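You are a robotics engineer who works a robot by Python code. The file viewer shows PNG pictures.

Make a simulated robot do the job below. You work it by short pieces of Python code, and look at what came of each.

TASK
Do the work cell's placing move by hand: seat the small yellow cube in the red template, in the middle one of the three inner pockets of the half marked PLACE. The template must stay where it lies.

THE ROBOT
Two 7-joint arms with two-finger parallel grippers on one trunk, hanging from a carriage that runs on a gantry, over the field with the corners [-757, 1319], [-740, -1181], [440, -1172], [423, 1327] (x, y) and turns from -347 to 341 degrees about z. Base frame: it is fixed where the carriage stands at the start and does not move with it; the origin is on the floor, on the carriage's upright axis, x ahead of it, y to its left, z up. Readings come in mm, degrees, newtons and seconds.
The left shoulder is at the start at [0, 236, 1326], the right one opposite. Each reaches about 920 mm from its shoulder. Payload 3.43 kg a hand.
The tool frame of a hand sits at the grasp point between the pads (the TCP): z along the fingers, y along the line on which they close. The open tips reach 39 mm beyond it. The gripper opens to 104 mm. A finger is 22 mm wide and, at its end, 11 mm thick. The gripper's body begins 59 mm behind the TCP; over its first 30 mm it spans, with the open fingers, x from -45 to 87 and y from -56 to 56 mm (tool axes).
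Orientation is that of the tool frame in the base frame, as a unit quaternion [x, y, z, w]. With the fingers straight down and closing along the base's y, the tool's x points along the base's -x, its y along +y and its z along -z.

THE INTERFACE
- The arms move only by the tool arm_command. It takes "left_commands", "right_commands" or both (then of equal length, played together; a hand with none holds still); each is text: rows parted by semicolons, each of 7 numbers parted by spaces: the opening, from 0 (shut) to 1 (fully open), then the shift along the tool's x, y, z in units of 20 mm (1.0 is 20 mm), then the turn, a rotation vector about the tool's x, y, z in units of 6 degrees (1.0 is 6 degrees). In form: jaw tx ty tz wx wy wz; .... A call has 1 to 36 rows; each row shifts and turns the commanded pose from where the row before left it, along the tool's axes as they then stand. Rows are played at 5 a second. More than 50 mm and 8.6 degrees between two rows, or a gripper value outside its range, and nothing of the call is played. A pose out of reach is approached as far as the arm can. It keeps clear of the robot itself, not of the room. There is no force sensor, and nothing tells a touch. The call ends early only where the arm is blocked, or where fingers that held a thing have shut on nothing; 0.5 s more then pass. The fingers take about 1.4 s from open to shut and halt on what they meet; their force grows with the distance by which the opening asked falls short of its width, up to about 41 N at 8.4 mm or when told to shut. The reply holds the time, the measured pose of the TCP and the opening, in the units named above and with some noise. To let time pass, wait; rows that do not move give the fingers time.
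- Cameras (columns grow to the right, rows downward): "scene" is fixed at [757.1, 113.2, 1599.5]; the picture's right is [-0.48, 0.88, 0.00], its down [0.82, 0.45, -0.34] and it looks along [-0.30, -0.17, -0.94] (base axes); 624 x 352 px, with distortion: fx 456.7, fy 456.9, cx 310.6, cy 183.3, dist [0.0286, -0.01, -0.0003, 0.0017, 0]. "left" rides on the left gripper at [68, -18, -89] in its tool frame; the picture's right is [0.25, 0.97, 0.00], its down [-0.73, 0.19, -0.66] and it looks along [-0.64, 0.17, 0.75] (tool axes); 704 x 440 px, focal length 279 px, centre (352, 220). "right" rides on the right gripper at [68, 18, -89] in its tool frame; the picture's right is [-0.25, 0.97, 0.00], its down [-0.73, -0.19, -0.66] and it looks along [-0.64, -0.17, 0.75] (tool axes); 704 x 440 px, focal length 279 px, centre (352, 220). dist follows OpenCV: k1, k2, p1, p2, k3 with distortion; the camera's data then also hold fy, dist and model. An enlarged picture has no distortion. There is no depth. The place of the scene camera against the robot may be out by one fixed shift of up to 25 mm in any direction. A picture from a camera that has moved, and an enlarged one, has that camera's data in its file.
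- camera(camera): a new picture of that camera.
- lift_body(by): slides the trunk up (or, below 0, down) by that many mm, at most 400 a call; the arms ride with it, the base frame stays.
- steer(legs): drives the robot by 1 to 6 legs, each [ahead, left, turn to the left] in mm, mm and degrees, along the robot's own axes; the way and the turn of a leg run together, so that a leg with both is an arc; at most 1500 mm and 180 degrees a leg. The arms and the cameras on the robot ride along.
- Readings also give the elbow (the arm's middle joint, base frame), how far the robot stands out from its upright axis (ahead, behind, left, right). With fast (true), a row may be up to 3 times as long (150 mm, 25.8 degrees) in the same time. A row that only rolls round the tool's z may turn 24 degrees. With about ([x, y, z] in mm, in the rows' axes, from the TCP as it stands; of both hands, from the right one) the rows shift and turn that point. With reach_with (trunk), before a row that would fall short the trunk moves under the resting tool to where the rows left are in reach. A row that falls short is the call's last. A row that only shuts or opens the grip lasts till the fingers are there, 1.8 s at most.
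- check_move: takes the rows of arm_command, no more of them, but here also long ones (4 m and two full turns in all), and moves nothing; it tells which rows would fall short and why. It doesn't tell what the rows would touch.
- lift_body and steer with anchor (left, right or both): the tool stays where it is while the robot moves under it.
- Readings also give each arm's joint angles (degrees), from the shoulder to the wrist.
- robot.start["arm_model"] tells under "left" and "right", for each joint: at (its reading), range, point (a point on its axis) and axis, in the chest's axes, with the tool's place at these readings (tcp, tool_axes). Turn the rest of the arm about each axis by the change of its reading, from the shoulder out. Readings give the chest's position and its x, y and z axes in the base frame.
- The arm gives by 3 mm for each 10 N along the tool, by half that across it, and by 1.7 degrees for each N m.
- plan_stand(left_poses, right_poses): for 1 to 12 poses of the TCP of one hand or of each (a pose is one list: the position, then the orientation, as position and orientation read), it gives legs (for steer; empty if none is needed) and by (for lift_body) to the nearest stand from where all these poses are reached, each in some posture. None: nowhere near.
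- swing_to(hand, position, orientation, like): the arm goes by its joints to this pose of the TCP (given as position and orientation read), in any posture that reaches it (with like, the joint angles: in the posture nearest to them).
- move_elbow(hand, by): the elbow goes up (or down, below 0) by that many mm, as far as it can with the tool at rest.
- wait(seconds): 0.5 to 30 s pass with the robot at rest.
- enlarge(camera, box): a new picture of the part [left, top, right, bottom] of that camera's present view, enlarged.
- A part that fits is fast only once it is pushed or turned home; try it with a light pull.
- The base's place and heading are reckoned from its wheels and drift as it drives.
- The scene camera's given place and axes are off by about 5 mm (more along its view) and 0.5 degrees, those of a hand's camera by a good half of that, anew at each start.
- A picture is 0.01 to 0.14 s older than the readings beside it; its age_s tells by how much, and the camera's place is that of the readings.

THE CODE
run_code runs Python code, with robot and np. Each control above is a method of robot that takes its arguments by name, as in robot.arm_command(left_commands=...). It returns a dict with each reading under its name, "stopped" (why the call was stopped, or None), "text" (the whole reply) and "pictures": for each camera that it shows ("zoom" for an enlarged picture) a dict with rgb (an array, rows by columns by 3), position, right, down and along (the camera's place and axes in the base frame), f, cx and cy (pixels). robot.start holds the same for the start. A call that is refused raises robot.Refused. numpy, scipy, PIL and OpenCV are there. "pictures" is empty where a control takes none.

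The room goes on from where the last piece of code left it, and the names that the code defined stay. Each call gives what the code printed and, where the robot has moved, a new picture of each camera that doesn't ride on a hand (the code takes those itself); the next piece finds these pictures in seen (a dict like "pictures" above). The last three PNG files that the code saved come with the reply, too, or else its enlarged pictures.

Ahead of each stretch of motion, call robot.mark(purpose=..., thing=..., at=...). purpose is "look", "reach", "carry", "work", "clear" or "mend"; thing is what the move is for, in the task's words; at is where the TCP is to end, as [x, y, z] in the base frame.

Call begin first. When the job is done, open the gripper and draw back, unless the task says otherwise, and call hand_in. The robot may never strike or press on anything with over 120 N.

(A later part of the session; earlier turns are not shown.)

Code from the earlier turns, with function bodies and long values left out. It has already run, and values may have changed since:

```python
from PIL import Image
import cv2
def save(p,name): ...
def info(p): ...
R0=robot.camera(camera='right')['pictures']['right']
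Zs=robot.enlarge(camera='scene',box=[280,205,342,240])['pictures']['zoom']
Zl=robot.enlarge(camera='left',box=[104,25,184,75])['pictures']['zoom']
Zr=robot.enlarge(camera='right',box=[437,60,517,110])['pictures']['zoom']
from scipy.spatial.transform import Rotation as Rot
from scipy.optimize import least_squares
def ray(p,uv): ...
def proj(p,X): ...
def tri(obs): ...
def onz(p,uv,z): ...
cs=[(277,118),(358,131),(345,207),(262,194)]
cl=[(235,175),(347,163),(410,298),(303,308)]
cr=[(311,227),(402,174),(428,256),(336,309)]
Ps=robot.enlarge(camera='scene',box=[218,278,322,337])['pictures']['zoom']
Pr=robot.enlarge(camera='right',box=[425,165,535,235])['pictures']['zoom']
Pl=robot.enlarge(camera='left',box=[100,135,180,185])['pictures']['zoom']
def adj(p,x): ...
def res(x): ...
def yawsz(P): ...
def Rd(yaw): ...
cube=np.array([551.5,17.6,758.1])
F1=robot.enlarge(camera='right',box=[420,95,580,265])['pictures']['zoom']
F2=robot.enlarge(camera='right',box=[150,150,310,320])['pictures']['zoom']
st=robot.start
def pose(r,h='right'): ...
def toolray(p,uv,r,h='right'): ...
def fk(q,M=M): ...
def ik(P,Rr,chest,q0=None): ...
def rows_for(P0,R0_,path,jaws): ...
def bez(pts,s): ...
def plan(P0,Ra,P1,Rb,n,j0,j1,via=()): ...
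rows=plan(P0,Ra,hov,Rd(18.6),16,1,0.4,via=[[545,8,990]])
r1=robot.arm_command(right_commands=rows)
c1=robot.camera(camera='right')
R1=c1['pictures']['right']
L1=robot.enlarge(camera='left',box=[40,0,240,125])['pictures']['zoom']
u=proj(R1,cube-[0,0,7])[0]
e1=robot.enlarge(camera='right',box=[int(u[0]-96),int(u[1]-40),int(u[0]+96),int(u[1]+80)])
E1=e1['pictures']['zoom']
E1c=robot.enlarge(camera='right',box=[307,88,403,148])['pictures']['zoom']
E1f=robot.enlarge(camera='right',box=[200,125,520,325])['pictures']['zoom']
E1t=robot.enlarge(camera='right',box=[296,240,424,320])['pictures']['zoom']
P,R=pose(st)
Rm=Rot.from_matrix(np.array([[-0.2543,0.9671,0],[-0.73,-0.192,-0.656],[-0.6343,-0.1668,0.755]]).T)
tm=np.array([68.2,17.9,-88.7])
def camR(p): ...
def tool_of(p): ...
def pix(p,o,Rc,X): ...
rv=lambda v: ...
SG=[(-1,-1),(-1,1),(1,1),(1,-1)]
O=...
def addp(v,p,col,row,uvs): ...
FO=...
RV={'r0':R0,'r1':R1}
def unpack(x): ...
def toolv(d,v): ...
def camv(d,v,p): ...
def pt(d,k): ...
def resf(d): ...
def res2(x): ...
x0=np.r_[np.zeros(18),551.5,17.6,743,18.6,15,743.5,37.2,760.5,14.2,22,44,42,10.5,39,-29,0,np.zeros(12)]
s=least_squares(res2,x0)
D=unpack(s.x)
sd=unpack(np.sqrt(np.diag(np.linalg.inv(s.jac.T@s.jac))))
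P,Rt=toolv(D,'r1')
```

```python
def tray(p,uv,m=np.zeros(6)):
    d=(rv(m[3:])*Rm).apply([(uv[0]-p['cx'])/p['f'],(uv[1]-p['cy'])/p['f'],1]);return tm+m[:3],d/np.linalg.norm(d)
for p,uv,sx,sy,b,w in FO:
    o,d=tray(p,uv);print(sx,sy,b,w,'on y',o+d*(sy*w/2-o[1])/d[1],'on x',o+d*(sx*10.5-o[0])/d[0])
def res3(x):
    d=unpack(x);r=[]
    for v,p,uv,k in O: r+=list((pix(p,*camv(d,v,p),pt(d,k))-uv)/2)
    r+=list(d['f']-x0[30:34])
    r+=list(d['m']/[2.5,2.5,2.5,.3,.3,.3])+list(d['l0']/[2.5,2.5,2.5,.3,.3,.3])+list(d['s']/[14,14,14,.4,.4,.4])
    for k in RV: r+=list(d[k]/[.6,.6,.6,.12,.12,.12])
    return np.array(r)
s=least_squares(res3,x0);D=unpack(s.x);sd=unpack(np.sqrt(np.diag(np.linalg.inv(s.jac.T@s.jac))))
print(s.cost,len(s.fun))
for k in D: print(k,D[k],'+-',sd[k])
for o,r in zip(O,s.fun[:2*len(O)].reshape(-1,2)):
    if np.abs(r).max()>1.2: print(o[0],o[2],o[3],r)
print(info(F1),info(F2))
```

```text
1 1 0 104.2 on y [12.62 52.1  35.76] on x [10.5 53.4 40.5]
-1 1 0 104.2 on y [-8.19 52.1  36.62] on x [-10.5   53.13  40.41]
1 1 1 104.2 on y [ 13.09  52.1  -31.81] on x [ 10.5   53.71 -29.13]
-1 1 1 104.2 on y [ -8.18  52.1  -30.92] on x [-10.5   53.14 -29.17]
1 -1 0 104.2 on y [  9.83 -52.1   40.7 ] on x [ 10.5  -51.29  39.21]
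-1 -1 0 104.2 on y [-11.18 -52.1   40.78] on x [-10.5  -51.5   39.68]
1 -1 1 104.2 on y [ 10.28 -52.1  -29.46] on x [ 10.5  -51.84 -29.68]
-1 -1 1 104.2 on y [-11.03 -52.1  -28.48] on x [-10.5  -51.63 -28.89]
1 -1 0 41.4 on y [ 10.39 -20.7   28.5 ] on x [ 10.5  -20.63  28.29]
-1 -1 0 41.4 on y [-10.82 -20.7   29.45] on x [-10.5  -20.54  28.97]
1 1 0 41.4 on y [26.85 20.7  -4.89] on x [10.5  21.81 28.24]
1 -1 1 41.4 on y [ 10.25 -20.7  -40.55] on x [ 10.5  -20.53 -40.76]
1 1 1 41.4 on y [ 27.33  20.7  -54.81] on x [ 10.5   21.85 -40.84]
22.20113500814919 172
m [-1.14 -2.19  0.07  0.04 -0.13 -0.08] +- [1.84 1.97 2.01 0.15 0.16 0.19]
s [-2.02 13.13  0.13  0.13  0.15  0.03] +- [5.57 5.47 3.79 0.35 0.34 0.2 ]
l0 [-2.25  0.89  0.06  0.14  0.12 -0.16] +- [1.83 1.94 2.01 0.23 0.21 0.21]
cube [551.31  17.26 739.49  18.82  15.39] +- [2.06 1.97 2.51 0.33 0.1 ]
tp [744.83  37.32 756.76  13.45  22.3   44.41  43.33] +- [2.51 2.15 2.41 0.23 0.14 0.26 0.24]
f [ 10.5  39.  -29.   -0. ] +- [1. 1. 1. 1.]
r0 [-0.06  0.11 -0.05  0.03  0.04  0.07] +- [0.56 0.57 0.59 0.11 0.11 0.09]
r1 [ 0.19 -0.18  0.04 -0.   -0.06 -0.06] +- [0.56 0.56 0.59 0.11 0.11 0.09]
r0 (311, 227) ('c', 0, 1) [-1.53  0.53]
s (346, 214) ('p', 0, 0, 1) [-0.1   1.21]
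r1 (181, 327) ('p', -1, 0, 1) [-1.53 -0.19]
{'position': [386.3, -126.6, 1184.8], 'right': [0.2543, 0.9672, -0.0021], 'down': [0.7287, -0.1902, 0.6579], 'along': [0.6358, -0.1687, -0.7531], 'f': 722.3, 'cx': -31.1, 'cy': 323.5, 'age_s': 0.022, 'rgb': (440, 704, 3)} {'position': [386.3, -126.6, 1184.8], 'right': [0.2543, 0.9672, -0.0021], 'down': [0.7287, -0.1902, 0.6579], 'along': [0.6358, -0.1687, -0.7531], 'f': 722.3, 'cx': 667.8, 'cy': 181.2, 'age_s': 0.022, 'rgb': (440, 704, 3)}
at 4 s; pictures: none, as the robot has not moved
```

```python
WS=[41.4]
def unpack(x):
    d={'m':x[:6],'s':x[6:12],'l0':x[12:18],'cube':x[18:23],'tp':x[23:30],'f':x[30:34]}
    for i,k in enumerate(RV): d[k]=x[34+6*i:40+6*i]
    d['dz']=x[34+6*len(RV):]
    return d
def resf(d):
    r=[];hx,zt_,zb,dy=d['f']
    for p,uv,sx,sy,b,w in FO:
        dz=d['dz'][WS.index(w)] if w in WS else 0
        r+=list((pix(p,tm+d['m'][:3],rv(d['m'][3:])*Rm,[sx*hx,sy*(w/2+dy),dz+(zb if b else zt_)])-uv)/(4 if b else 2))
    return r+[(zt_-38.8)/.4,dy/.7]
def fit():
    global D
    x=np.r_[x0[:34],np.zeros(6*len(RV)),-11*np.ones(len(WS))]
    s=least_squares(res2,x);D=unpack(s.x);sd=unpack(np.sqrt(np.diag(np.linalg.inv(s.jac.T@s.jac))))
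    print(s.cost,len(s.fun))
    for k in D: print(k,D[k],'+-',sd[k])
    print(np.round(resf(D),1))
fit()
P,Rt=toolv(D,'r1');print(P,Rt.inv().apply(D['cube'][:3]-P))
im=np.array(L1['rgb']).copy()
for z,col in((39+D['dz'][0],(255,0,0)),(39,(0,0,255))):
    for x in(-11,11):
        for y in(21,32):
            u=pix(L1,*camv(D,'l0',L1),P+Rt.apply([x,y,z]));cv2.circle(im,tuple(int(v) for v in u),3,col,-1)
Image.fromarray(im).save('chk.png')
G=robot.enlarge(camera='scene',box=[420,135,620,260])['pictures']['zoom'];save(G,'g.png')
```

```text
26.28432123736435 196
m [-0.08 -0.61 -0.97  0.01 -0.04  0.08] +- [0.49 0.34 0.87 0.11 0.14 0.13]
s [-3.58 13.3  -0.14  0.14  0.18 -0.1 ] +- [5.25 5.22 3.27 0.35 0.34 0.16]
l0 [-3.2   1.26  0.36  0.15  0.14 -0.25] +- [1.37 1.71 1.72 0.22 0.19 0.18]
cube [549.47  18.25 740.99  18.69  15.35] +- [0.87 0.61 1.65 0.3  0.1 ]
tp [742.65  37.78 757.87  13.32  22.25  44.29  43.24] +- [1.38 0.83 1.49 0.19 0.13 0.24 0.22]
f [ 10.4   38.83 -30.34   0.41] +- [0.14 0.39 0.66 0.23]
r0 [-0.1   0.06 -0.13  0.    0.06  0.09] +- [0.55 0.56 0.58 0.1  0.1  0.09]
r1 [ 0.3  -0.15  0.11 -0.01 -0.09 -0.05] +- [0.54 0.54 0.58 0.11 0.11 0.09]
dz [-11.55] +- [0.36]
[ 0.   0.5  0.7 -0.1 -1.   0.4  0.4 -0.1 -0.7 -0.5 -0.7 -0.5  0.4 -0.5
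 -0.6  0.5  0.8 -0.3  0.1  0.6 -0.  -0.4  0.2  0.2 -0.1  0.1  0.1  0.6]
[551.35  16.77 834.37] [ 1.81  2.02 93.38]
at 4 s; pictures: chk.png, g.png
```

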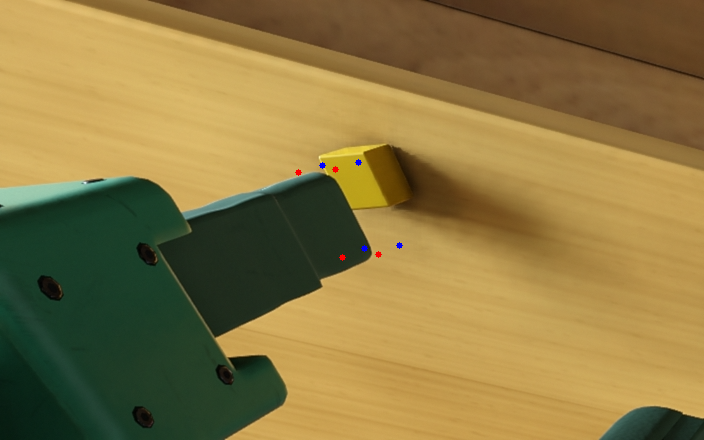

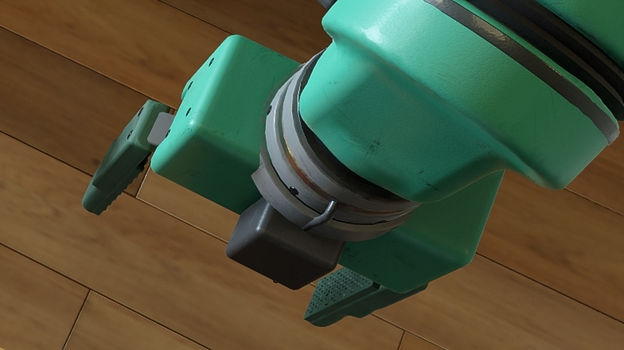

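```python
Pc,Rc=toolv(D,'r1')
tgt=np.array([549.5,18.25,776.])
robot.mark(purpose='reach',thing='small yellow cube',at=[549.5,18.3,766])
rows=plan(Pc,Rd(18.6),tgt,Rd(18.6),7,0.4,0.25,via=[[549.5,18.25,805]])
r2=robot.arm_command(right_commands=rows);print(r2['text'])
E2=robot.enlarge(camera='right',box=[288,140,416,220])['pictures']['zoom'];save(E2,'e2.png')
R2=robot.camera(camera='right')['pictures']['right'];save(R2,'r2.png')
L2=robot.enlarge(camera='left',box=[90,15,202,85])['pictures']['zoom'];save(L2,'l2.png')
print(tool_of(E2)[0])
```

```text
t: 5.7
left_position: [497.3, 254.7, 1039.4]
left_orientation: [0.001, 1.0, 0.001, 0.0]
left_gripper_width: 104.0
left_joint angles: [2.2, -3.1, 61.0, 60.2, 105.8, 163.9, 103.5]
left_elbow: [147.9, 240.8, 1108.0]
right_position: [548.0, 19.3, 775.4]
right_orientation: [-0.163, 0.987, 0.0, 0.0]
right_gripper_width: 25.5
right_joint angles: [-24.9, 39.9, 12.2, 21.7, 154.3, 87.7, 160.6]
right_elbow: [230.8, -128.7, 1130.4]
right joints allow a turn about the tool's z of: [10.0, -330.0]
trunk travel left (down, up): [-419.0, 221.0]
robot x, y, heading: [0.4, 1.9, -0.1]
stands out: [597.0, 99.0, 321.0, 330.0]
chest position: [-0.3, 0.5, 1325.7]
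chest axes: [[1.0, 0.0, 0.0], [0.0, 1.0, 0.0], [0.0, 0.0, 1.0]]
[548.39  19.74 775.15]
at 6 s; pictures: scene, e2.png, r2.png, l2.png
```

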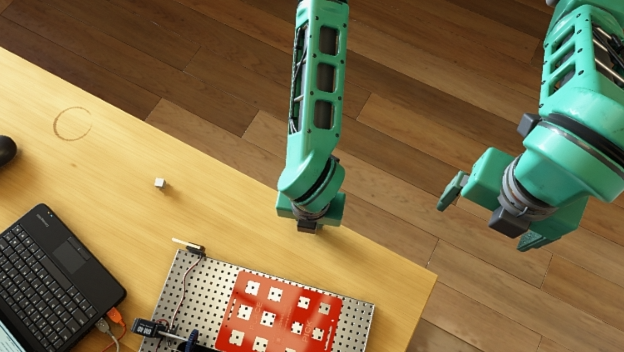

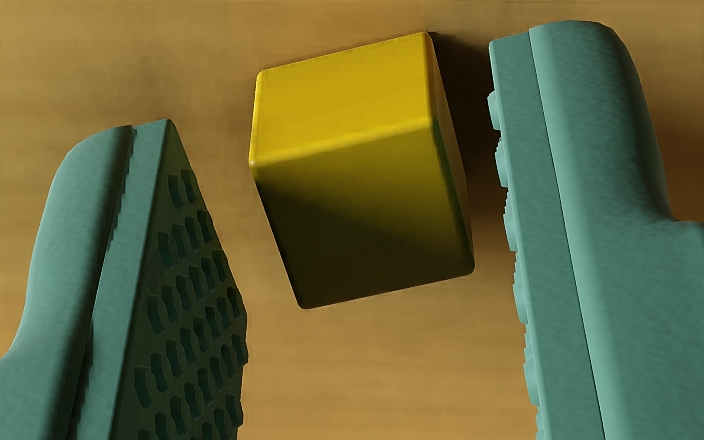

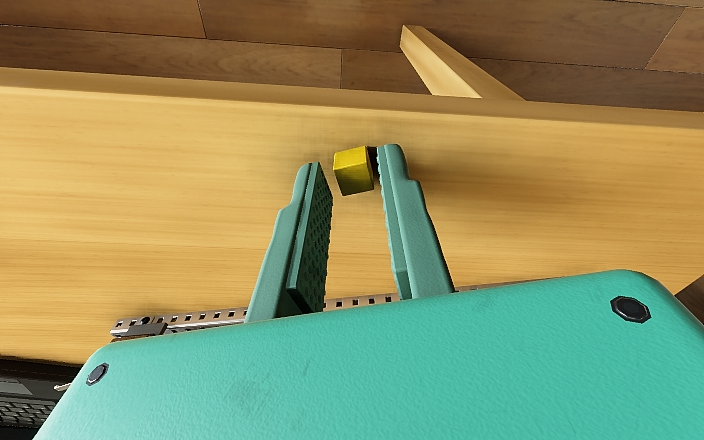

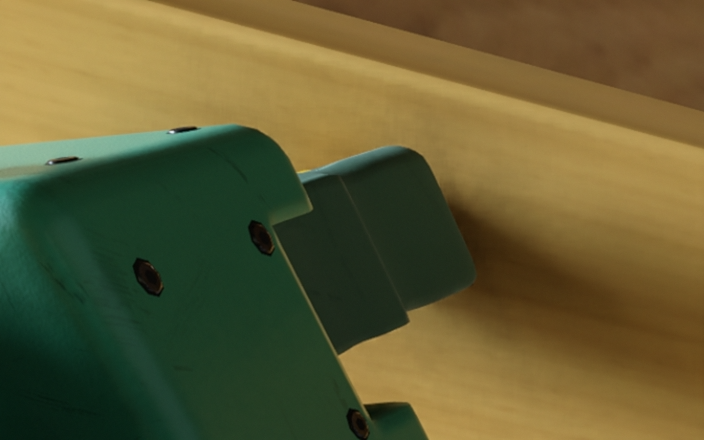

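```python
RV['r2']=E2
for i,uv in enumerate([(249,165),(434,119),(473,272),(301,310)]): O.append(('r2',E2,uv,('c',i,1)))
O+=[('r2',E2,(258,71),('c',0,0)),('r2',E2,(426,31),('c',1,0))]
WS.append(25.7)
FO+=[(E2,(171,118),1,-1,0,25.7),(E2,(247,314),-1,-1,0,25.7),(E2,(488,41),1,1,0,25.7)]
fit()
P,Rt=toolv(D,'r2');print(P,Rt.inv().apply(D['cube'][:3]-P),Rt.as_euler('xyz',degrees=True))
ys=np.array([104.2,41.4,25.7])/2;zs=D['f'][1]+np.r_[0,D['dz']]
A=np.c_[2*ys,2*zs,np.ones(3)];y0,z0,k=np.linalg.solve(A,ys**2+zs**2);Lk=np.sqrt(k+y0**2+z0**2);print(y0,z0,Lk)
tipz=lambda w:z0+np.sqrt(Lk**2-(w/2-y0)**2)
print([(w,round(tipz(w),1)) for w in(12,13,14,15,18,20,22,26,30,41)])
```

```text
31.68178411039027 220
m [ 0.1  -0.66 -1.43 -0.05 -0.02  0.06] +- [0.4  0.3  0.73 0.11 0.13 0.12]
s [-3.91 14.17  0.26  0.15  0.19 -0.1 ] +- [5.23 5.2  3.22 0.35 0.34 0.16]
l0 [-3.84  2.13  0.71  0.2   0.15 -0.24] +- [1.33 1.64 1.69 0.21 0.19 0.18]
cube [548.96  19.19 740.75  18.73  15.39] +- [0.72 0.43 1.31 0.26 0.1 ]
tp [742.27  38.76 757.7   13.32  22.27  44.31  43.27] +- [1.21 0.69 1.21 0.19 0.13 0.23 0.21]
f [ 10.46  38.86 -30.59   0.57] +- [0.1  0.39 0.61 0.14]
r0 [-0.23  0.14 -0.15  0.02  0.09  0.11] +- [0.54 0.55 0.58 0.1  0.1  0.09]
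r1 [-0.08  0.64 -0.08  0.02 -0.07 -0.05] +- [0.44 0.41 0.51 0.11 0.11 0.09]
r2 [ 0.54 -0.92  0.18 -0.01 -0.03 -0.01] +- [0.46 0.42 0.53 0.12 0.12 0.12]
dz [-11.55 -14.6 ] +- [0.35 0.37]
[-0.2  0.4  0.5 -0.  -1.   0.3  0.4 -0.2 -0.9 -0.5 -0.8 -0.3  0.3 -0.4
 -0.6  0.7  0.3 -0.3 -0.3  0.8  0.1 -0.6  0.   0.2  0.2 -0.1  0.7 -0.1
  0.1 -0.1  0.   0.4  0.1  0.8]
[548.93  18.81 775.33] [-0.1   0.33 34.59] [ 179.98    0.07 -161.26]
437.83178431052914 -1058.2707284494131 1162.9592037429525
[(12, np.float64(21.5)), (13, np.float64(21.7)), (14, np.float64(21.9)), (15, np.float64(22.1)), (18, np.float64(22.7)), (20, np.float64(23.1)), (22, np.float64(23.5)), (26, np.float64(24.3)), (30, np.float64(25.1)), (41, np.float64(27.2))]
at 6 s; pictures: none, as the robot has not moved
```

```python
robot.mark(purpose='reach',thing='small yellow cube',at=[548.9,19.1,769])
r3=robot.arm_command(right_commands='0.25 0 0.008 0.14 0 0 0; 0.23 0 0.007 0.12 0 0 0; 0.2 0 0 0.055 0 0 0; 0.09 0 0 0 0 0 0; 0.09 0 0 0 0 0 0');print(r3['text'])
E3=robot.enlarge(camera='right',box=[288,140,416,220])['pictures']['zoom'];save(E3,'e3.png')
print(tool_of(E3)[0])
```

```text
t: 7.6
left_position: [497.3, 254.8, 1039.4]
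left_orientation: [0.001, 1.0, 0.001, 0.0]
left_gripper_width: 104.0
left_joint angles: [2.2, -3.1, 61.0, 60.2, 105.8, 163.9, 103.5]
left_elbow: [147.9, 240.8, 1108.0]
right_position: [549.4, 19.3, 767.8]
right_orientation: [-0.163, 0.987, 0.0, -0.001]
right_gripper_width: 15.9
right_joint angles: [-24.9, 42.1, 9.5, 20.4, 155.1, 85.7, 161.3]
right_elbow: [234.7, -127.7, 1132.5]
right joints allow a turn about the tool's z of: [10.0, -330.0]
trunk travel left (down, up): [-419.0, 221.0]
robot x, y, heading: [0.4, 1.9, -0.1]
stands out: [597.0, 99.0, 321.0, 330.0]
chest position: [-0.3, 0.5, 1325.7]
chest axes: [[1.0, 0.0, 0.0], [0.0, 1.0, 0.0], [0.0, 0.0, 1.0]]
[549.26  17.98 767.64]
at 8 s; pictures: scene, e3.png
```

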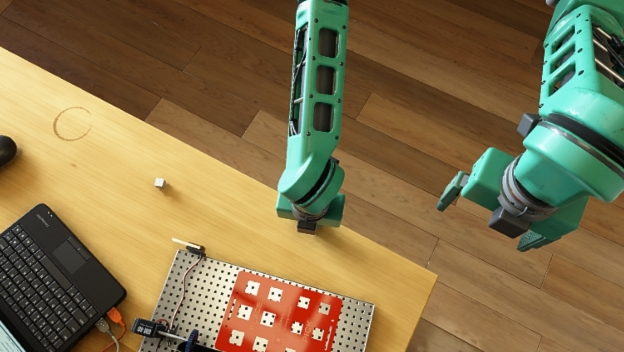

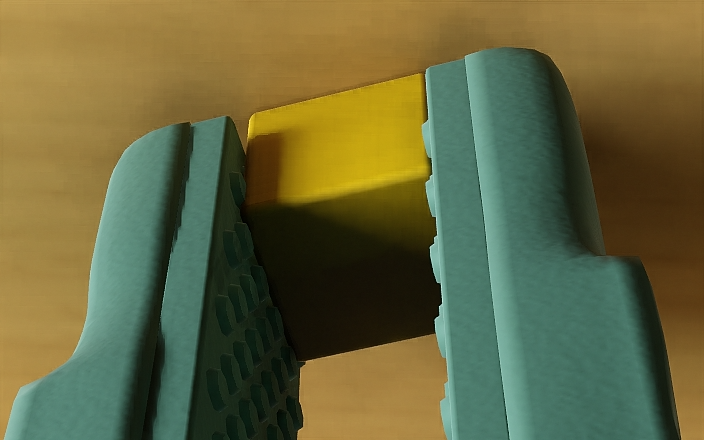

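```python
def onx(p,uv,x):
    o,d=tray(p,uv,D['m']);return o+d*(x-o[0])/d[0]
print('tips',onx(E3,(230,115),10.46),onx(E3,(425,68),10.46),'cube bottom',onx(E3,(250,113),7.6),onx(E3,(424,72),7.6))
Pc=np.array([549.2,19.0,768.2])
robot.mark(purpose='carry',thing='small yellow cube',at=[742.3,38.8,782])
rows=plan(Pc,Rd(18.7),Pc+[0,0,62],Rd(13.5),6,0.09,0.09)
r4=robot.arm_command(right_commands=rows);print(r4['text'])
E4=robot.enlarge(camera='right',box=[288,140,416,220])['pictures']['zoom'];save(E4,'e4.png')
R4=robot.camera(camera='right')['pictures']['right'];save(R4,'r4.png')
print(tool_of(E4)[0])
```

```text
tips [10.46 -8.26 22.36] [10.46  8.14 22.4 ] cube bottom [ 7.6  -7.7  27.42] [ 7.6   7.58 27.31]
t: 9.5
left_position: [497.3, 254.8, 1039.4]
left_orientation: [0.001, 1.0, 0.001, 0.0]
left_gripper_width: 104.0
left_joint angles: [2.2, -3.1, 61.0, 60.2, 105.8, 163.9, 103.5]
left_elbow: [147.9, 240.8, 1108.0]
right_position: [549.1, 20.0, 830.0]
right_orientation: [-0.114, 0.993, -0.001, 0.0]
right_gripper_width: 15.9
right_joint angles: [-25.0, 30.5, 24.4, 28.9, 148.7, 100.9, 160.5]
right_elbow: [212.2, -135.2, 1125.1]
right joints allow a turn about the tool's z of: [10.0, -330.0]
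trunk travel left (down, up): [-419.0, 221.0]
robot x, y, heading: [0.4, 1.9, -0.1]
stands out: [597.0, 97.0, 321.0, 330.0]
chest position: [-0.3, 0.5, 1325.7]
chest axes: [[1.0, 0.0, 0.0], [0.0, 1.0, 0.0], [0.0, 0.0, 1.0]]
[550.79  19.77 829.78]
at 9 s; pictures: scene, e4.png, r4.png
```

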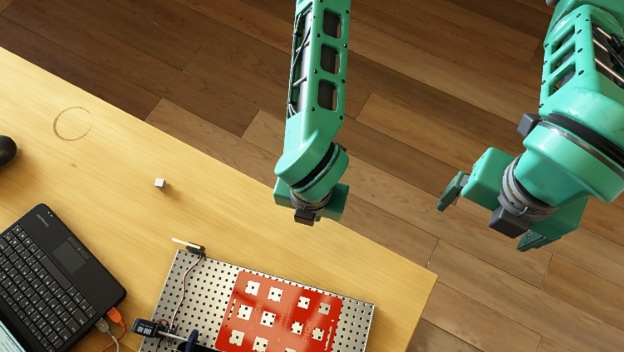

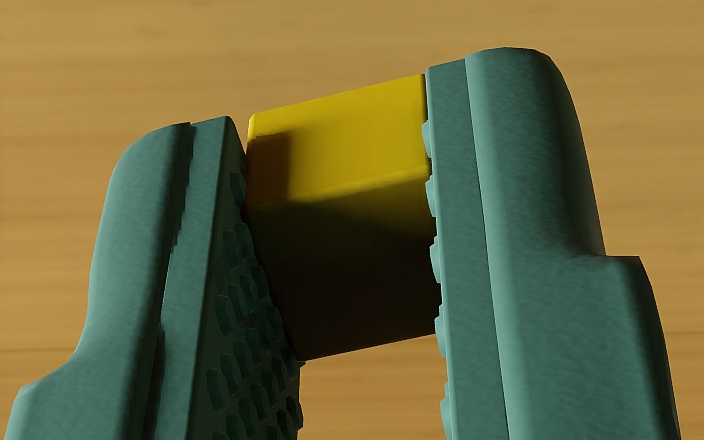

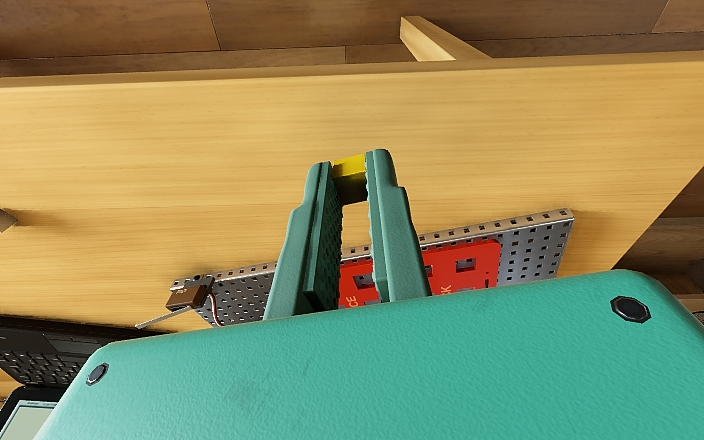

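```python
robot.mark(purpose='carry',thing='small yellow cube',at=[742.3,38.8,830])
r5=robot.steer(legs=[[192.5,19.5,0]]);print(r5['text'])
R5=robot.camera(camera='right')['pictures']['right'];save(R5,'r5.png')
E5=robot.enlarge(camera='right',box=[232,30,472,180])['pictures']['zoom'];save(E5,'e5.png')
L5=robot.enlarge(camera='left',box=[40,0,240,125])['pictures']['zoom'];save(L5,'l5.png')
print(tool_of(E5)[0])
```

```text
t: 11.3
left_position: [690.3, 275.1, 1039.7]
left_orientation: [0.001, 1.0, 0.001, 0.0]
left_gripper_width: 104.0
left_joint angles: [2.2, -3.2, 61.0, 60.2, 105.8, 163.9, 103.5]
left_elbow: [341.0, 258.0, 1112.0]
right_position: [741.2, 38.9, 831.1]
right_orientation: [-0.114, 0.993, 0.0, 0.001]
right_gripper_width: 15.9
right_joint angles: [-25.0, 30.3, 24.5, 29.0, 148.7, 101.0, 160.5]
right_elbow: [404.2, -116.2, 1122.2]
trunk travel left (down, up): [-419.0, 221.0]
robot x, y, heading: [192.1, 13.8, -0.2]
stands out: [597.0, 96.0, 321.0, 330.0]
chest position: [194.0, 18.8, 1326.3]
chest axes: [[1.0, 0.0, 0.0002], [0.0, 1.0, 0.0001], [-0.0002, -0.0001, 1.0]]
[742.52  39.3  830.12]
at 11 s; pictures: scene, r5.png, e5.png, l5.png
```

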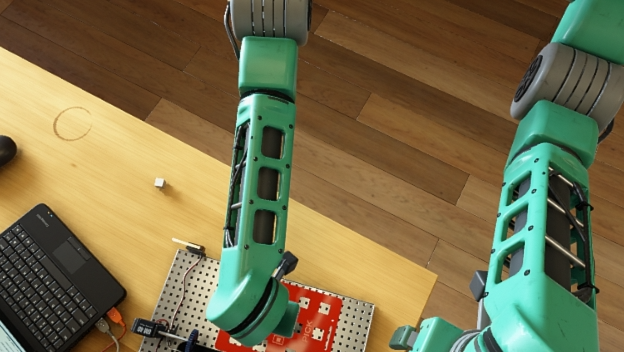

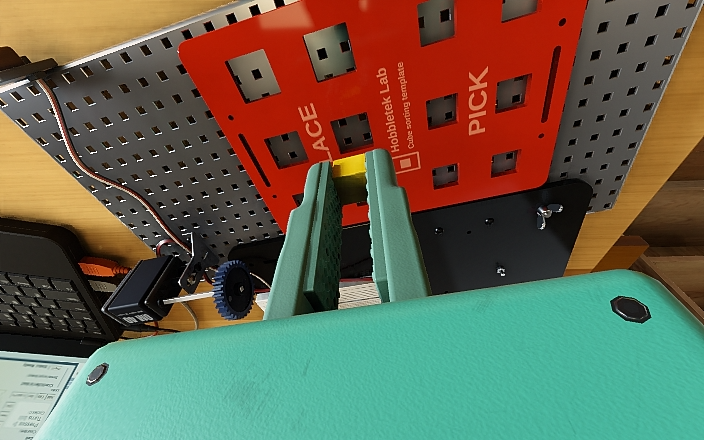

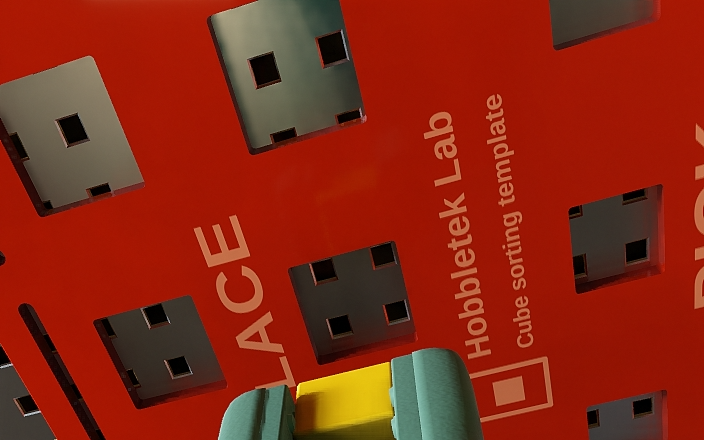

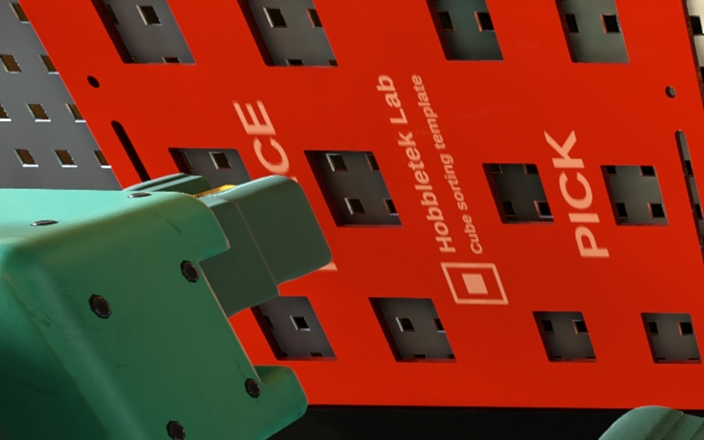

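```python
E5p=robot.enlarge(camera='right',box=[304,102,400,162])['pictures']['zoom'];save(E5p,'e5p.png')
E5q=robot.enlarge(camera='right',box=[212,10,372,110])['pictures']['zoom'];save(E5q,'e5q.png')
```

```text
at 11 s; pictures: e5p.png, e5q.png
```

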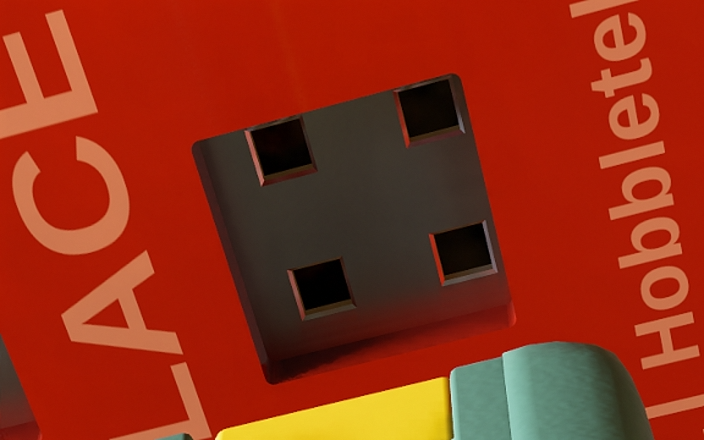

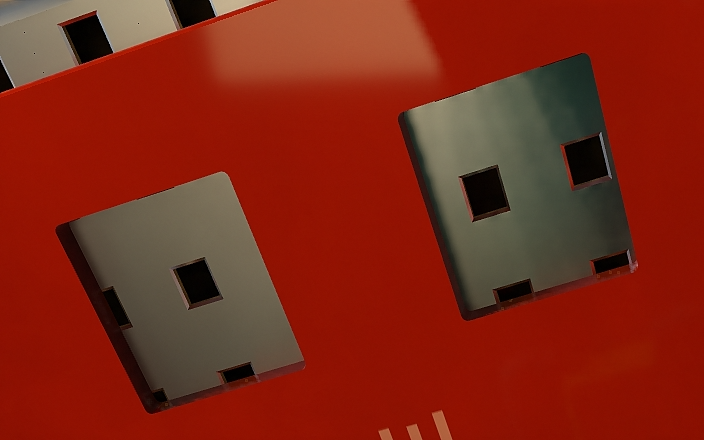

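```python
RV['r5']=E5
addp('r5',E5p,0,0,[(189,143),(458,71),(517,324),(268,387)])
addp('r5',E5q,-1,-1,[(53,227),(226,169),(307,369),(148,416)]);addp('r5',E5q,0,-1,[(396,113),(588,50),(639,271),(465,322)])
addp('r5',E5,-1,0,[(92,320),(190,294),(228,387),(137,410)])
addp('l5',L5,0,0,[(303,150),(372,152),(402,226),(337,226)]);addp('l5',L5,0,1,[(368,297),(431,298),(457,362),(397,362)]);addp('l5',L5,0,-1,[None,None,(339,67),(266,65)]);addp('l5',L5,-1,-1,[None,None,(196,64),(126,62)]);addp('l5',L5,-1,0,[(167,148),(237,149)])
WS.append(15.9);FO+=[(E3,(230,115),1,-1,0,15.9),(E3,(425,68),1,1,0,15.9)]
def unpack(x):
    d={'m':x[:6],'s':x[6:12],'l0':x[12:18],'cube':x[18:23],'tp':x[23:30],'f':x[30:34],'odo':x[34:37],'l5':x[37:43]}
    for i,k in enumerate(RV): d[k]=x[43+6*i:49+6*i]
    d['dz']=x[43+6*len(RV):]
    return d
def odo(d,P,R):
    c=np.array([742,39,0.]);Q=rv([0,0,d['odo'][2]]);return c+Q.apply(P-c)+[*d['odo'][:2],0],Q*R
def toolv(d,v):
    P,Rt=tool_of(RV[v]);P,Rt=P+d[v][:3],rv(d[v][3:])*Rt
    return odo(d,P,Rt) if v>='r5' else (P,Rt)
def camv(d,v,p):
    if v in RV:
        P,Rt=toolv(d,v);return P+Rt.apply(tm+d['m'][:3]),Rt*rv(d['m'][3:])*Rm
    if v=='l5':
        e=d['l0']+d['l5'];return odo(d,np.array(p['position'])+e[:3],rv(e[3:])*camR(p))
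    return np.array(p['position'])+d[v][:3],rv(d[v][3:])*camR(p)
def res4(x):
    d=unpack(x);return np.r_[res2(x),d['odo']/[6,6,.5],d['l5']/[.7,.7,.7,.15,.15,.15]]
def fit():
    global D
    x=np.r_[x0[:34],np.zeros(9+6*len(RV)),-11*np.ones(len(WS))]
    s=least_squares(res4,x);D=unpack(s.x);sd=unpack(np.sqrt(np.diag(np.linalg.inv(s.jac.T@s.jac))))
    print(s.cost,len(s.fun))
    for k in D: print(k,D[k],'+-',sd[k])
fit()
P,Rt=toolv(D,'r5');print(P,Rt.inv().apply(D['tp'][:3]-P),Rt.as_euler('xyz',degrees=True))
for dd in(3,3.5,4,4.5,5): print(dd,pix(E5p,*camv(D,'r5',E5p),pt(D,('p',0,0,3))-[0,0,dd]),pix(E5q,*camv(D,'r5',E5q),pt(D,('p',-1,-1,0))-[0,0,dd]),pix(E1t,*camv(D,'r1',E1t),pt(D,('p',0,-1,2))-[0,0,dd]))
```

```text
39.39071318525569 299
m [-0.27 -0.73 -0.97 -0.06  0.01  0.05] +- [0.36 0.28 0.68 0.1  0.12 0.12]
s [-2.94 14.19  0.36  0.17  0.21 -0.08] +- [5.16 5.2  3.11 0.35 0.34 0.15]
l0 [-3.47  2.36  0.41  0.18  0.19 -0.21] +- [1.26 1.53 1.58 0.2  0.17 0.16]
cube [549.3   19.2  740.02  18.74  15.41] +- [0.67 0.42 1.17 0.26 0.09]
tp [742.79  38.78 756.8   13.34  22.31  44.27  43.26] +- [1.14 0.66 1.04 0.18 0.1  0.18 0.18]
f [ 10.41  38.84 -30.34   0.39] +- [0.1  0.39 0.58 0.1 ]
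odo [-1.87 -0.49 -0.22] +- [0.98 0.83 0.19]
l5 [ 0.07 -0.16  0.15 -0.09 -0.03 -0.01] +- [0.63 0.64 0.66 0.1  0.11 0.12]
r0 [-0.17  0.11 -0.14  0.01  0.08  0.11] +- [0.53 0.55 0.58 0.1  0.1  0.09]
r1 [-0.04  0.59 -0.17  0.02 -0.05 -0.04] +- [0.42 0.4  0.47 0.11 0.1  0.09]
r2 [ 0.48 -0.98  0.12 -0.01 -0.03 -0.01] +- [0.43 0.41 0.5  0.12 0.12 0.12]
r5 [-0.07  0.11  0.17  0.01  0.01 -0.01] +- [0.56 0.56 0.48 0.12 0.12 0.11]
dz [-11.58 -14.63 -16.46] +- [0.35 0.37 0.42]
[740.58  38.92 830.29] [-2.12 -0.6  73.5 ] [-179.97    0.   -166.86]
3 [269.17 369.65] [ 61.43 221.04] [385.78 222.16]
3.5 [269.34 367.  ] [ 62.85 220.11] [385.66 219.9 ]
4 [269.51 364.35] [ 64.26 219.18] [385.55 217.64]
4.5 [269.68 361.72] [ 65.66 218.26] [385.44 215.39]
5 [269.84 359.1 ] [ 67.06 217.35] [385.33 213.15]
at 11 s; pictures: none, as the robot has not moved
```

```python
Pc,Rc=tool_of(E5)
tgt=Pc+Rc.apply([-1.9,-0.6,42.5])
robot.mark(purpose='carry',thing='small yellow cube',at=[float(tgt[0]),float(tgt[1]),780.5])
rows=plan(Pc,Rc,tgt,Rc,6,0.09,0.09,via=[Pc+Rc.apply([-1.9,-0.6,22])])
r6=robot.arm_command(right_commands=rows);print(r6['text'])
E6=robot.enlarge(camera='right',box=[288,125,416,205])['pictures']['zoom'];save(E6,'e6.png')
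E6q=robot.enlarge(camera='right',box=[180,15,380,140])['pictures']['zoom'];save(E6q,'e6q.png')
L6=robot.enlarge(camera='left',box=[90,15,202,85])['pictures']['zoom'];save(L6,'l6.png')
print(tool_of(E6)[0],tgt)
```

```text
t: 12.9
left_position: [690.6, 275.0, 1039.5]
left_orientation: [0.001, 1.0, 0.001, 0.0]
left_gripper_width: 104.0
left_joint angles: [2.2, -3.1, 61.0, 60.2, 105.8, 163.9, 103.5]
left_elbow: [340.5, 260.3, 1108.6]
right_position: [744.2, 38.7, 787.8]
right_orientation: [-0.114, 0.993, -0.001, 0.0]
right_gripper_width: 15.9
right_joint angles: [-24.9, 37.9, 14.3, 24.1, 152.9, 91.2, 164.7]
right_elbow: [419.1, -112.3, 1131.6]
right joints allow a turn about the tool's z of: [0.0, -340.0]
trunk travel left (down, up): [-419.0, 221.0]
robot x, y, heading: [192.6, 13.9, -0.2]
stands out: [598.0, 98.0, 321.0, 330.0]
chest position: [194.3, 18.8, 1326.3]
chest axes: [[1.0, 0.0, 0.0], [0.0, 1.0, 0.0], [0.0, 0.0, 1.0]]
[744.2   39.13 788.21] [744.52  39.13 787.62]
at 13 s; pictures: scene, e6.png, e6q.png, l6.png
```

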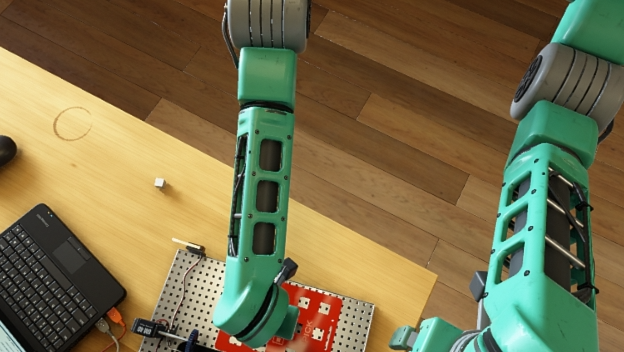

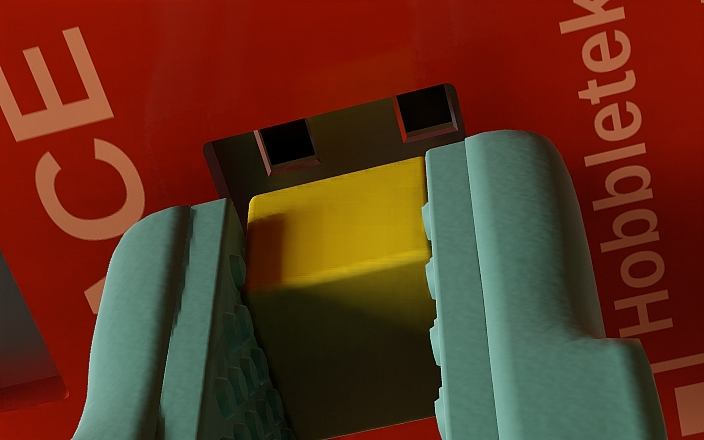

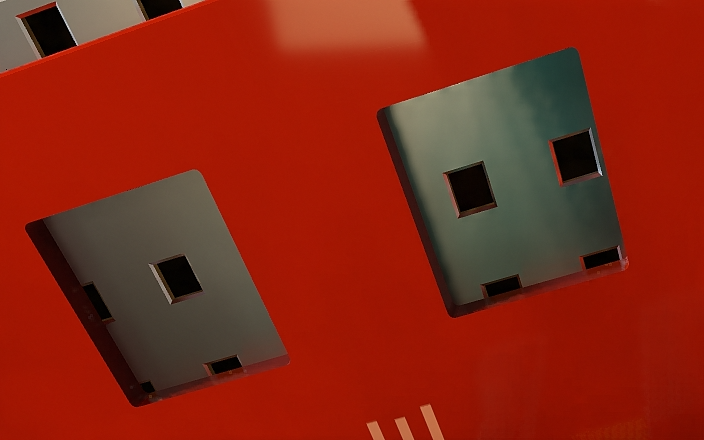

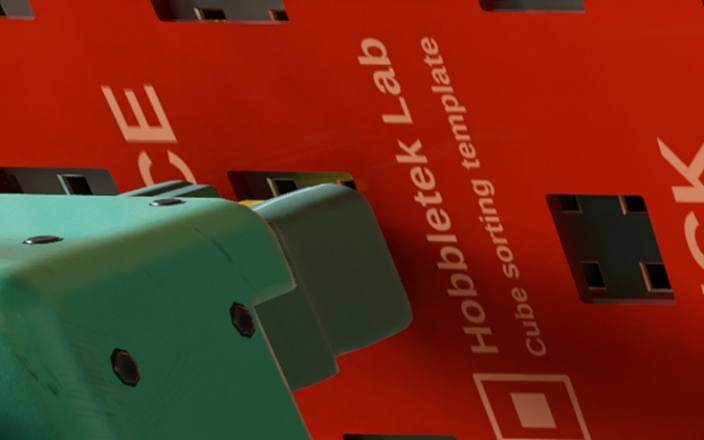

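```python
RV['r6']=E6
addp('r6',E6,0,0,[(201,144),(454,80)])
addp('r6',E6q,-1,-1,[(22,225),(200,166),(293,362),(135,409)]);addp('r6',E6q,0,-1,[(375,110),(577,45),(630,268),(451,320)])
fit()
P,Rt=toolv(D,'r6');print(P,Rt.inv().apply(D['tp'][:3]-P),Rt.as_euler('xyz',degrees=True))
for dd in(3.5,4,4.5,5): print(dd,pix(E6q,*camv(D,'r6',E6q),pt(D,('p',-1,-1,3))-[0,0,dd]),pix(E6q,*camv(D,'r6',E6q),pt(D,('p',0,-1,3))-[0,0,dd]))
print('tips',onx(E6,(230,198),10.41),onx(E6,(425,150),10.41),'cube bottom',onx(E6,(250,197),7.5),onx(E6,(424,155),7.5))
```

```text
41.512577748934575 325
m [-0.29 -0.74 -0.99 -0.07  0.02  0.06] +- [0.35 0.28 0.67 0.1  0.11 0.12]
s [-2.79 14.21  0.59  0.17  0.22 -0.08] +- [5.14 5.2  3.07 0.35 0.34 0.15]
l0 [-3.52  2.34  0.37  0.19  0.19 -0.2 ] +- [1.26 1.52 1.58 0.2  0.17 0.16]
cube [549.28  19.2  739.97  18.74  15.41] +- [0.66 0.42 1.12 0.26 0.09]
tp [742.84  38.77 756.67  13.34  22.35  44.27  43.25] +- [1.11 0.66 0.96 0.18 0.1  0.18 0.18]
f [ 10.41  38.84 -30.36   0.39] +- [0.1  0.39 0.58 0.1 ]
odo [-1.59 -0.41 -0.24] +- [0.9  0.75 0.17]
l5 [ 0.01 -0.18  0.14 -0.1  -0.02 -0.02] +- [0.62 0.63 0.66 0.1  0.11 0.12]
r0 [-0.17  0.09 -0.14  0.01  0.08  0.1 ] +- [0.53 0.55 0.58 0.1  0.1  0.09]
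r1 [-0.05  0.59 -0.21  0.02 -0.05 -0.04] +- [0.41 0.4  0.45 0.11 0.1  0.09]
r2 [ 0.45 -0.97  0.09 -0.01 -0.03 -0.01] +- [0.43 0.41 0.5  0.12 0.12 0.12]
r5 [-0.28  0.03  0.09  0.    0.02  0.  ] +- [0.42 0.42 0.41 0.11 0.12 0.1 ]
r6 [ 0.26  0.11  0.15  0.02 -0.01 -0.01] +- [0.42 0.42 0.43 0.12 0.12 0.1 ]
dz [-11.59 -14.63 -16.47] +- [0.35 0.37 0.42]
[742.87  38.81 788.36] [ 0.01  0.07 31.69] [-179.8    -0.04 -166.88]
3.5 [143.61 396.56] [454.   308.62]
4 [144.97 395.01] [454.48 307.26]
4.5 [146.33 393.48] [454.96 305.9 ]
5 [147.67 391.95] [455.43 304.55]
tips [10.41 -8.19 22.25] [10.41  8.14 22.45] cube bottom [ 7.5  -7.64 27.24] [ 7.5   7.56 27.3 ]
at 13 s; pictures: none, as the robot has not moved
```

```python
robot.mark(purpose='carry',thing='small yellow cube',at=[744.2,39,780.3])
r7=robot.arm_command(right_commands='0.09 0 0 0.16 0 0 0; 0.09 0 0 0.15 0 0 0; 0.09 0 0 0.075 0 0 0');print(r7['text'])
E7=robot.enlarge(camera='right',box=[288,125,416,205])['pictures']['zoom'];save(E7,'e7.png')
E7q=robot.enlarge(camera='right',box=[175,15,375,140])['pictures']['zoom'];save(E7q,'e7q.png')
print(tool_of(E7)[0])
```

```text
t: 13.8
left_position: [690.7, 275.0, 1039.5]
left_orientation: [0.001, 1.0, 0.001, 0.0]
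left_gripper_width: 104.0
left_joint angles: [2.2, -3.1, 61.0, 60.2, 105.8, 163.9, 103.5]
left_elbow: [340.5, 260.3, 1108.6]
right_position: [743.4, 40.2, 781.4]
right_orientation: [-0.114, 0.993, 0.0, 0.0]
right_gripper_width: 15.9
right_joint angles: [-24.9, 40.1, 11.7, 22.9, 153.8, 89.0, 165.6]
right_elbow: [423.5, -108.6, 1130.6]
right joints allow a turn about the tool's z of: [0.0, -340.0]
trunk travel left (down, up): [-419.0, 221.0]
robot x, y, heading: [192.6, 13.9, -0.2]
stands out: [599.0, 99.0, 321.0, 330.0]
chest position: [194.3, 18.8, 1326.3]
chest axes: [[1.0, 0.0, 0.0], [0.0, 1.0, 0.0], [0.0, 0.0, 1.0]]
[743.04  39.33 779.87]
at 14 s; pictures: scene, e7.png, e7q.png
```

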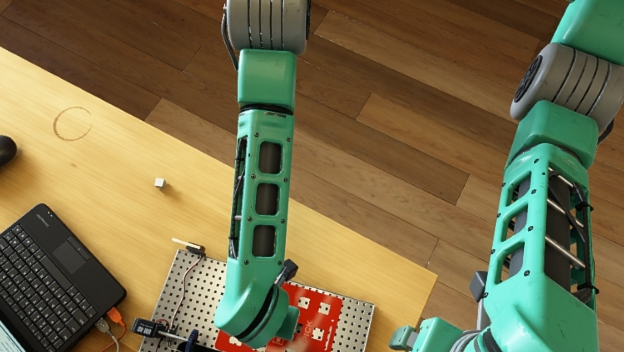

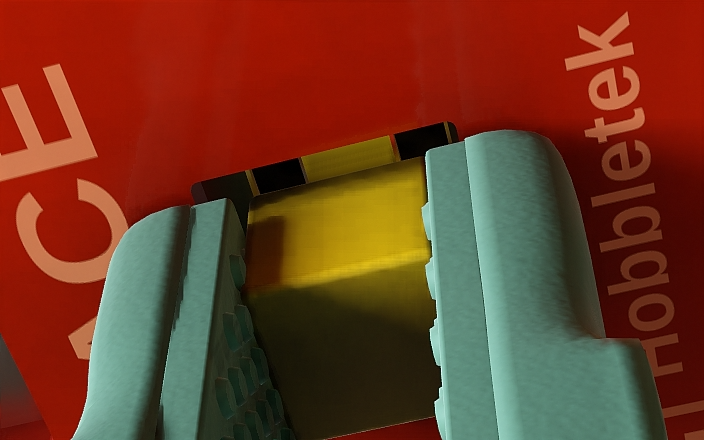

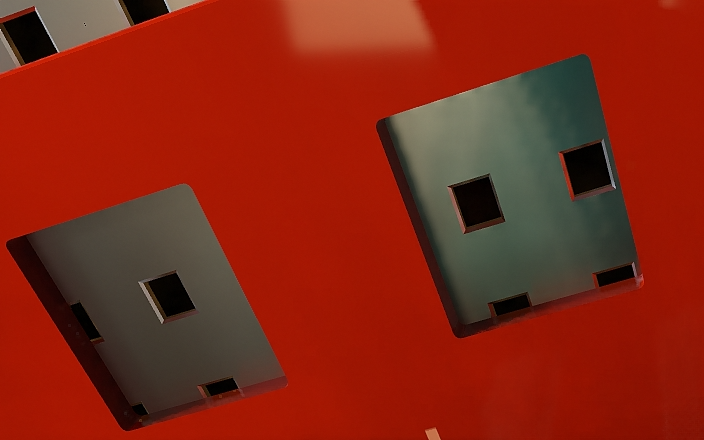

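```python
Pc,Rc=tool_of(E7)
end=Pc+np.array([-70,-17,165.])
robot.mark(purpose='clear',thing='small yellow cube',at=[float(v) for v in end])
n=11
ss=[(1-np.cos(np.pi*(i+1)/n))/2 for i in range(n)]
path=[(bez([Pc,Pc+[0,0,70],Pc+[0,0,130],end],s),Rc) for s in ss]
rows='0.195 0 0 0 0 0 0; 0.195 0 0 0 0 0 0; '+rows_for(Pc,Rc,path,[.195,.195,.25,.4,.55,.7,.85,1,1,1,1])
print(robot.check_move(right_commands=rows)['text'])
r8=robot.arm_command(right_commands=rows);print(r8['text'])
R8=robot.camera(camera='right')['pictures']['right']
u=proj(R8,[744,39,762])[0]
E8=robot.enlarge(camera='right',box=[int(u[0]-64),int(u[1]-40),int(u[0]+64),int(u[1]+40)])['pictures']['zoom'];save(E8,'e8.png')
L8=robot.enlarge(camera='left',box=[40,0,240,125])['pictures']['zoom'];save(L8,'l8.png')
Z8=robot.enlarge(camera='scene',box=[200,250,380,352])['pictures']['zoom'];save(Z8,'z8.png')
```

```text
every row is in reach
t: 17.3
left_position: [690.7, 275.1, 1039.6]
left_orientation: [0.001, 1.0, 0.001, 0.0]
left_gripper_width: 104.0
left_joint angles: [2.2, -2.5, 58.9, 61.7, 105.3, 164.4, 103.1]
left_elbow: [343.4, 262.0, 1107.9]
right_position: [673.1, 22.6, 945.4]
right_orientation: [-0.114, 0.993, 0.0, 0.002]
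right_gripper_width: 104.0
right_joint angles: [-26.4, 2.7, 52.6, 48.5, 132.6, 130.5, 146.0]
right_elbow: [337.6, -145.9, 1107.4]
right joints allow a turn about the tool's z of: [30.0, -330.0]
trunk travel left (down, up): [-419.0, 221.0]
robot x, y, heading: [192.6, 13.9, -0.2]
stands out: [554.0, 95.0, 321.0, 331.0]
chest position: [194.4, 19.0, 1328.3]
chest axes: [[1.0, 0.0001, 0.0001], [-0.0001, 1.0, 0.0], [-0.0001, 0.0, 1.0]]
at 17 s; pictures: scene, e8.png, l8.png, z8.png
```

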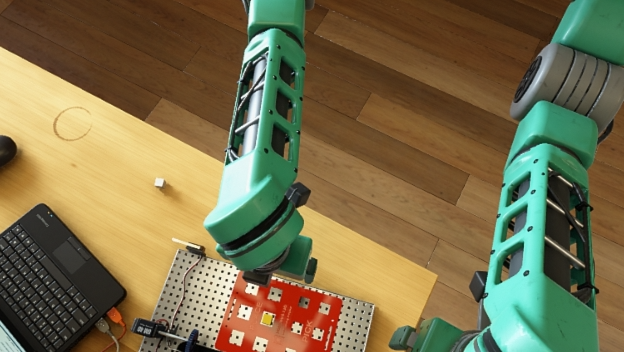

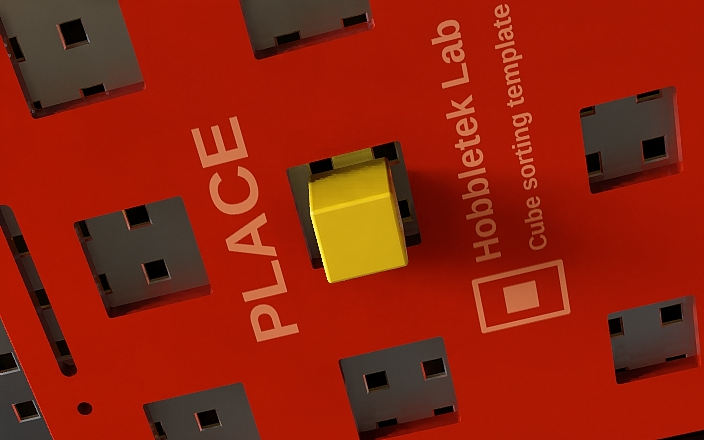

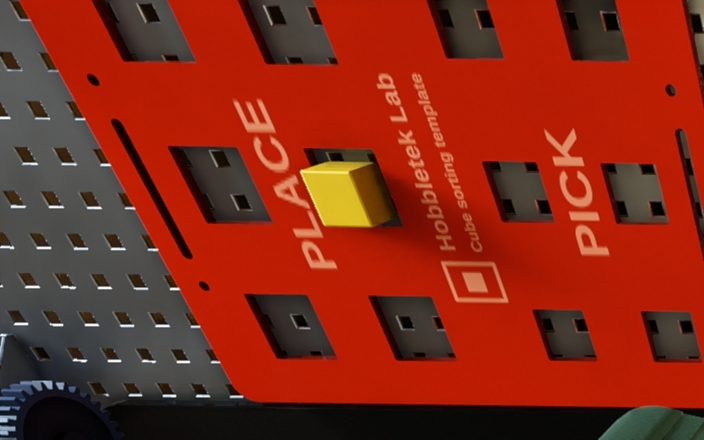

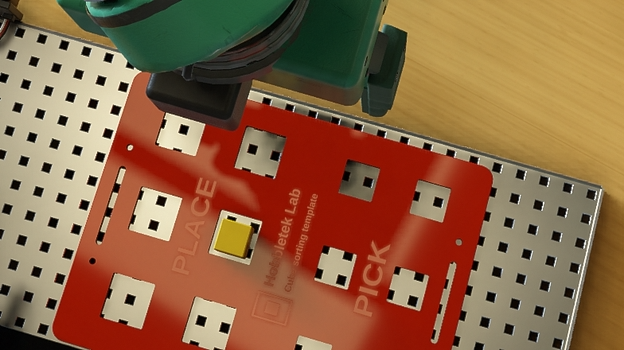

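Request:
hand_in()

```text
Handed in.
```

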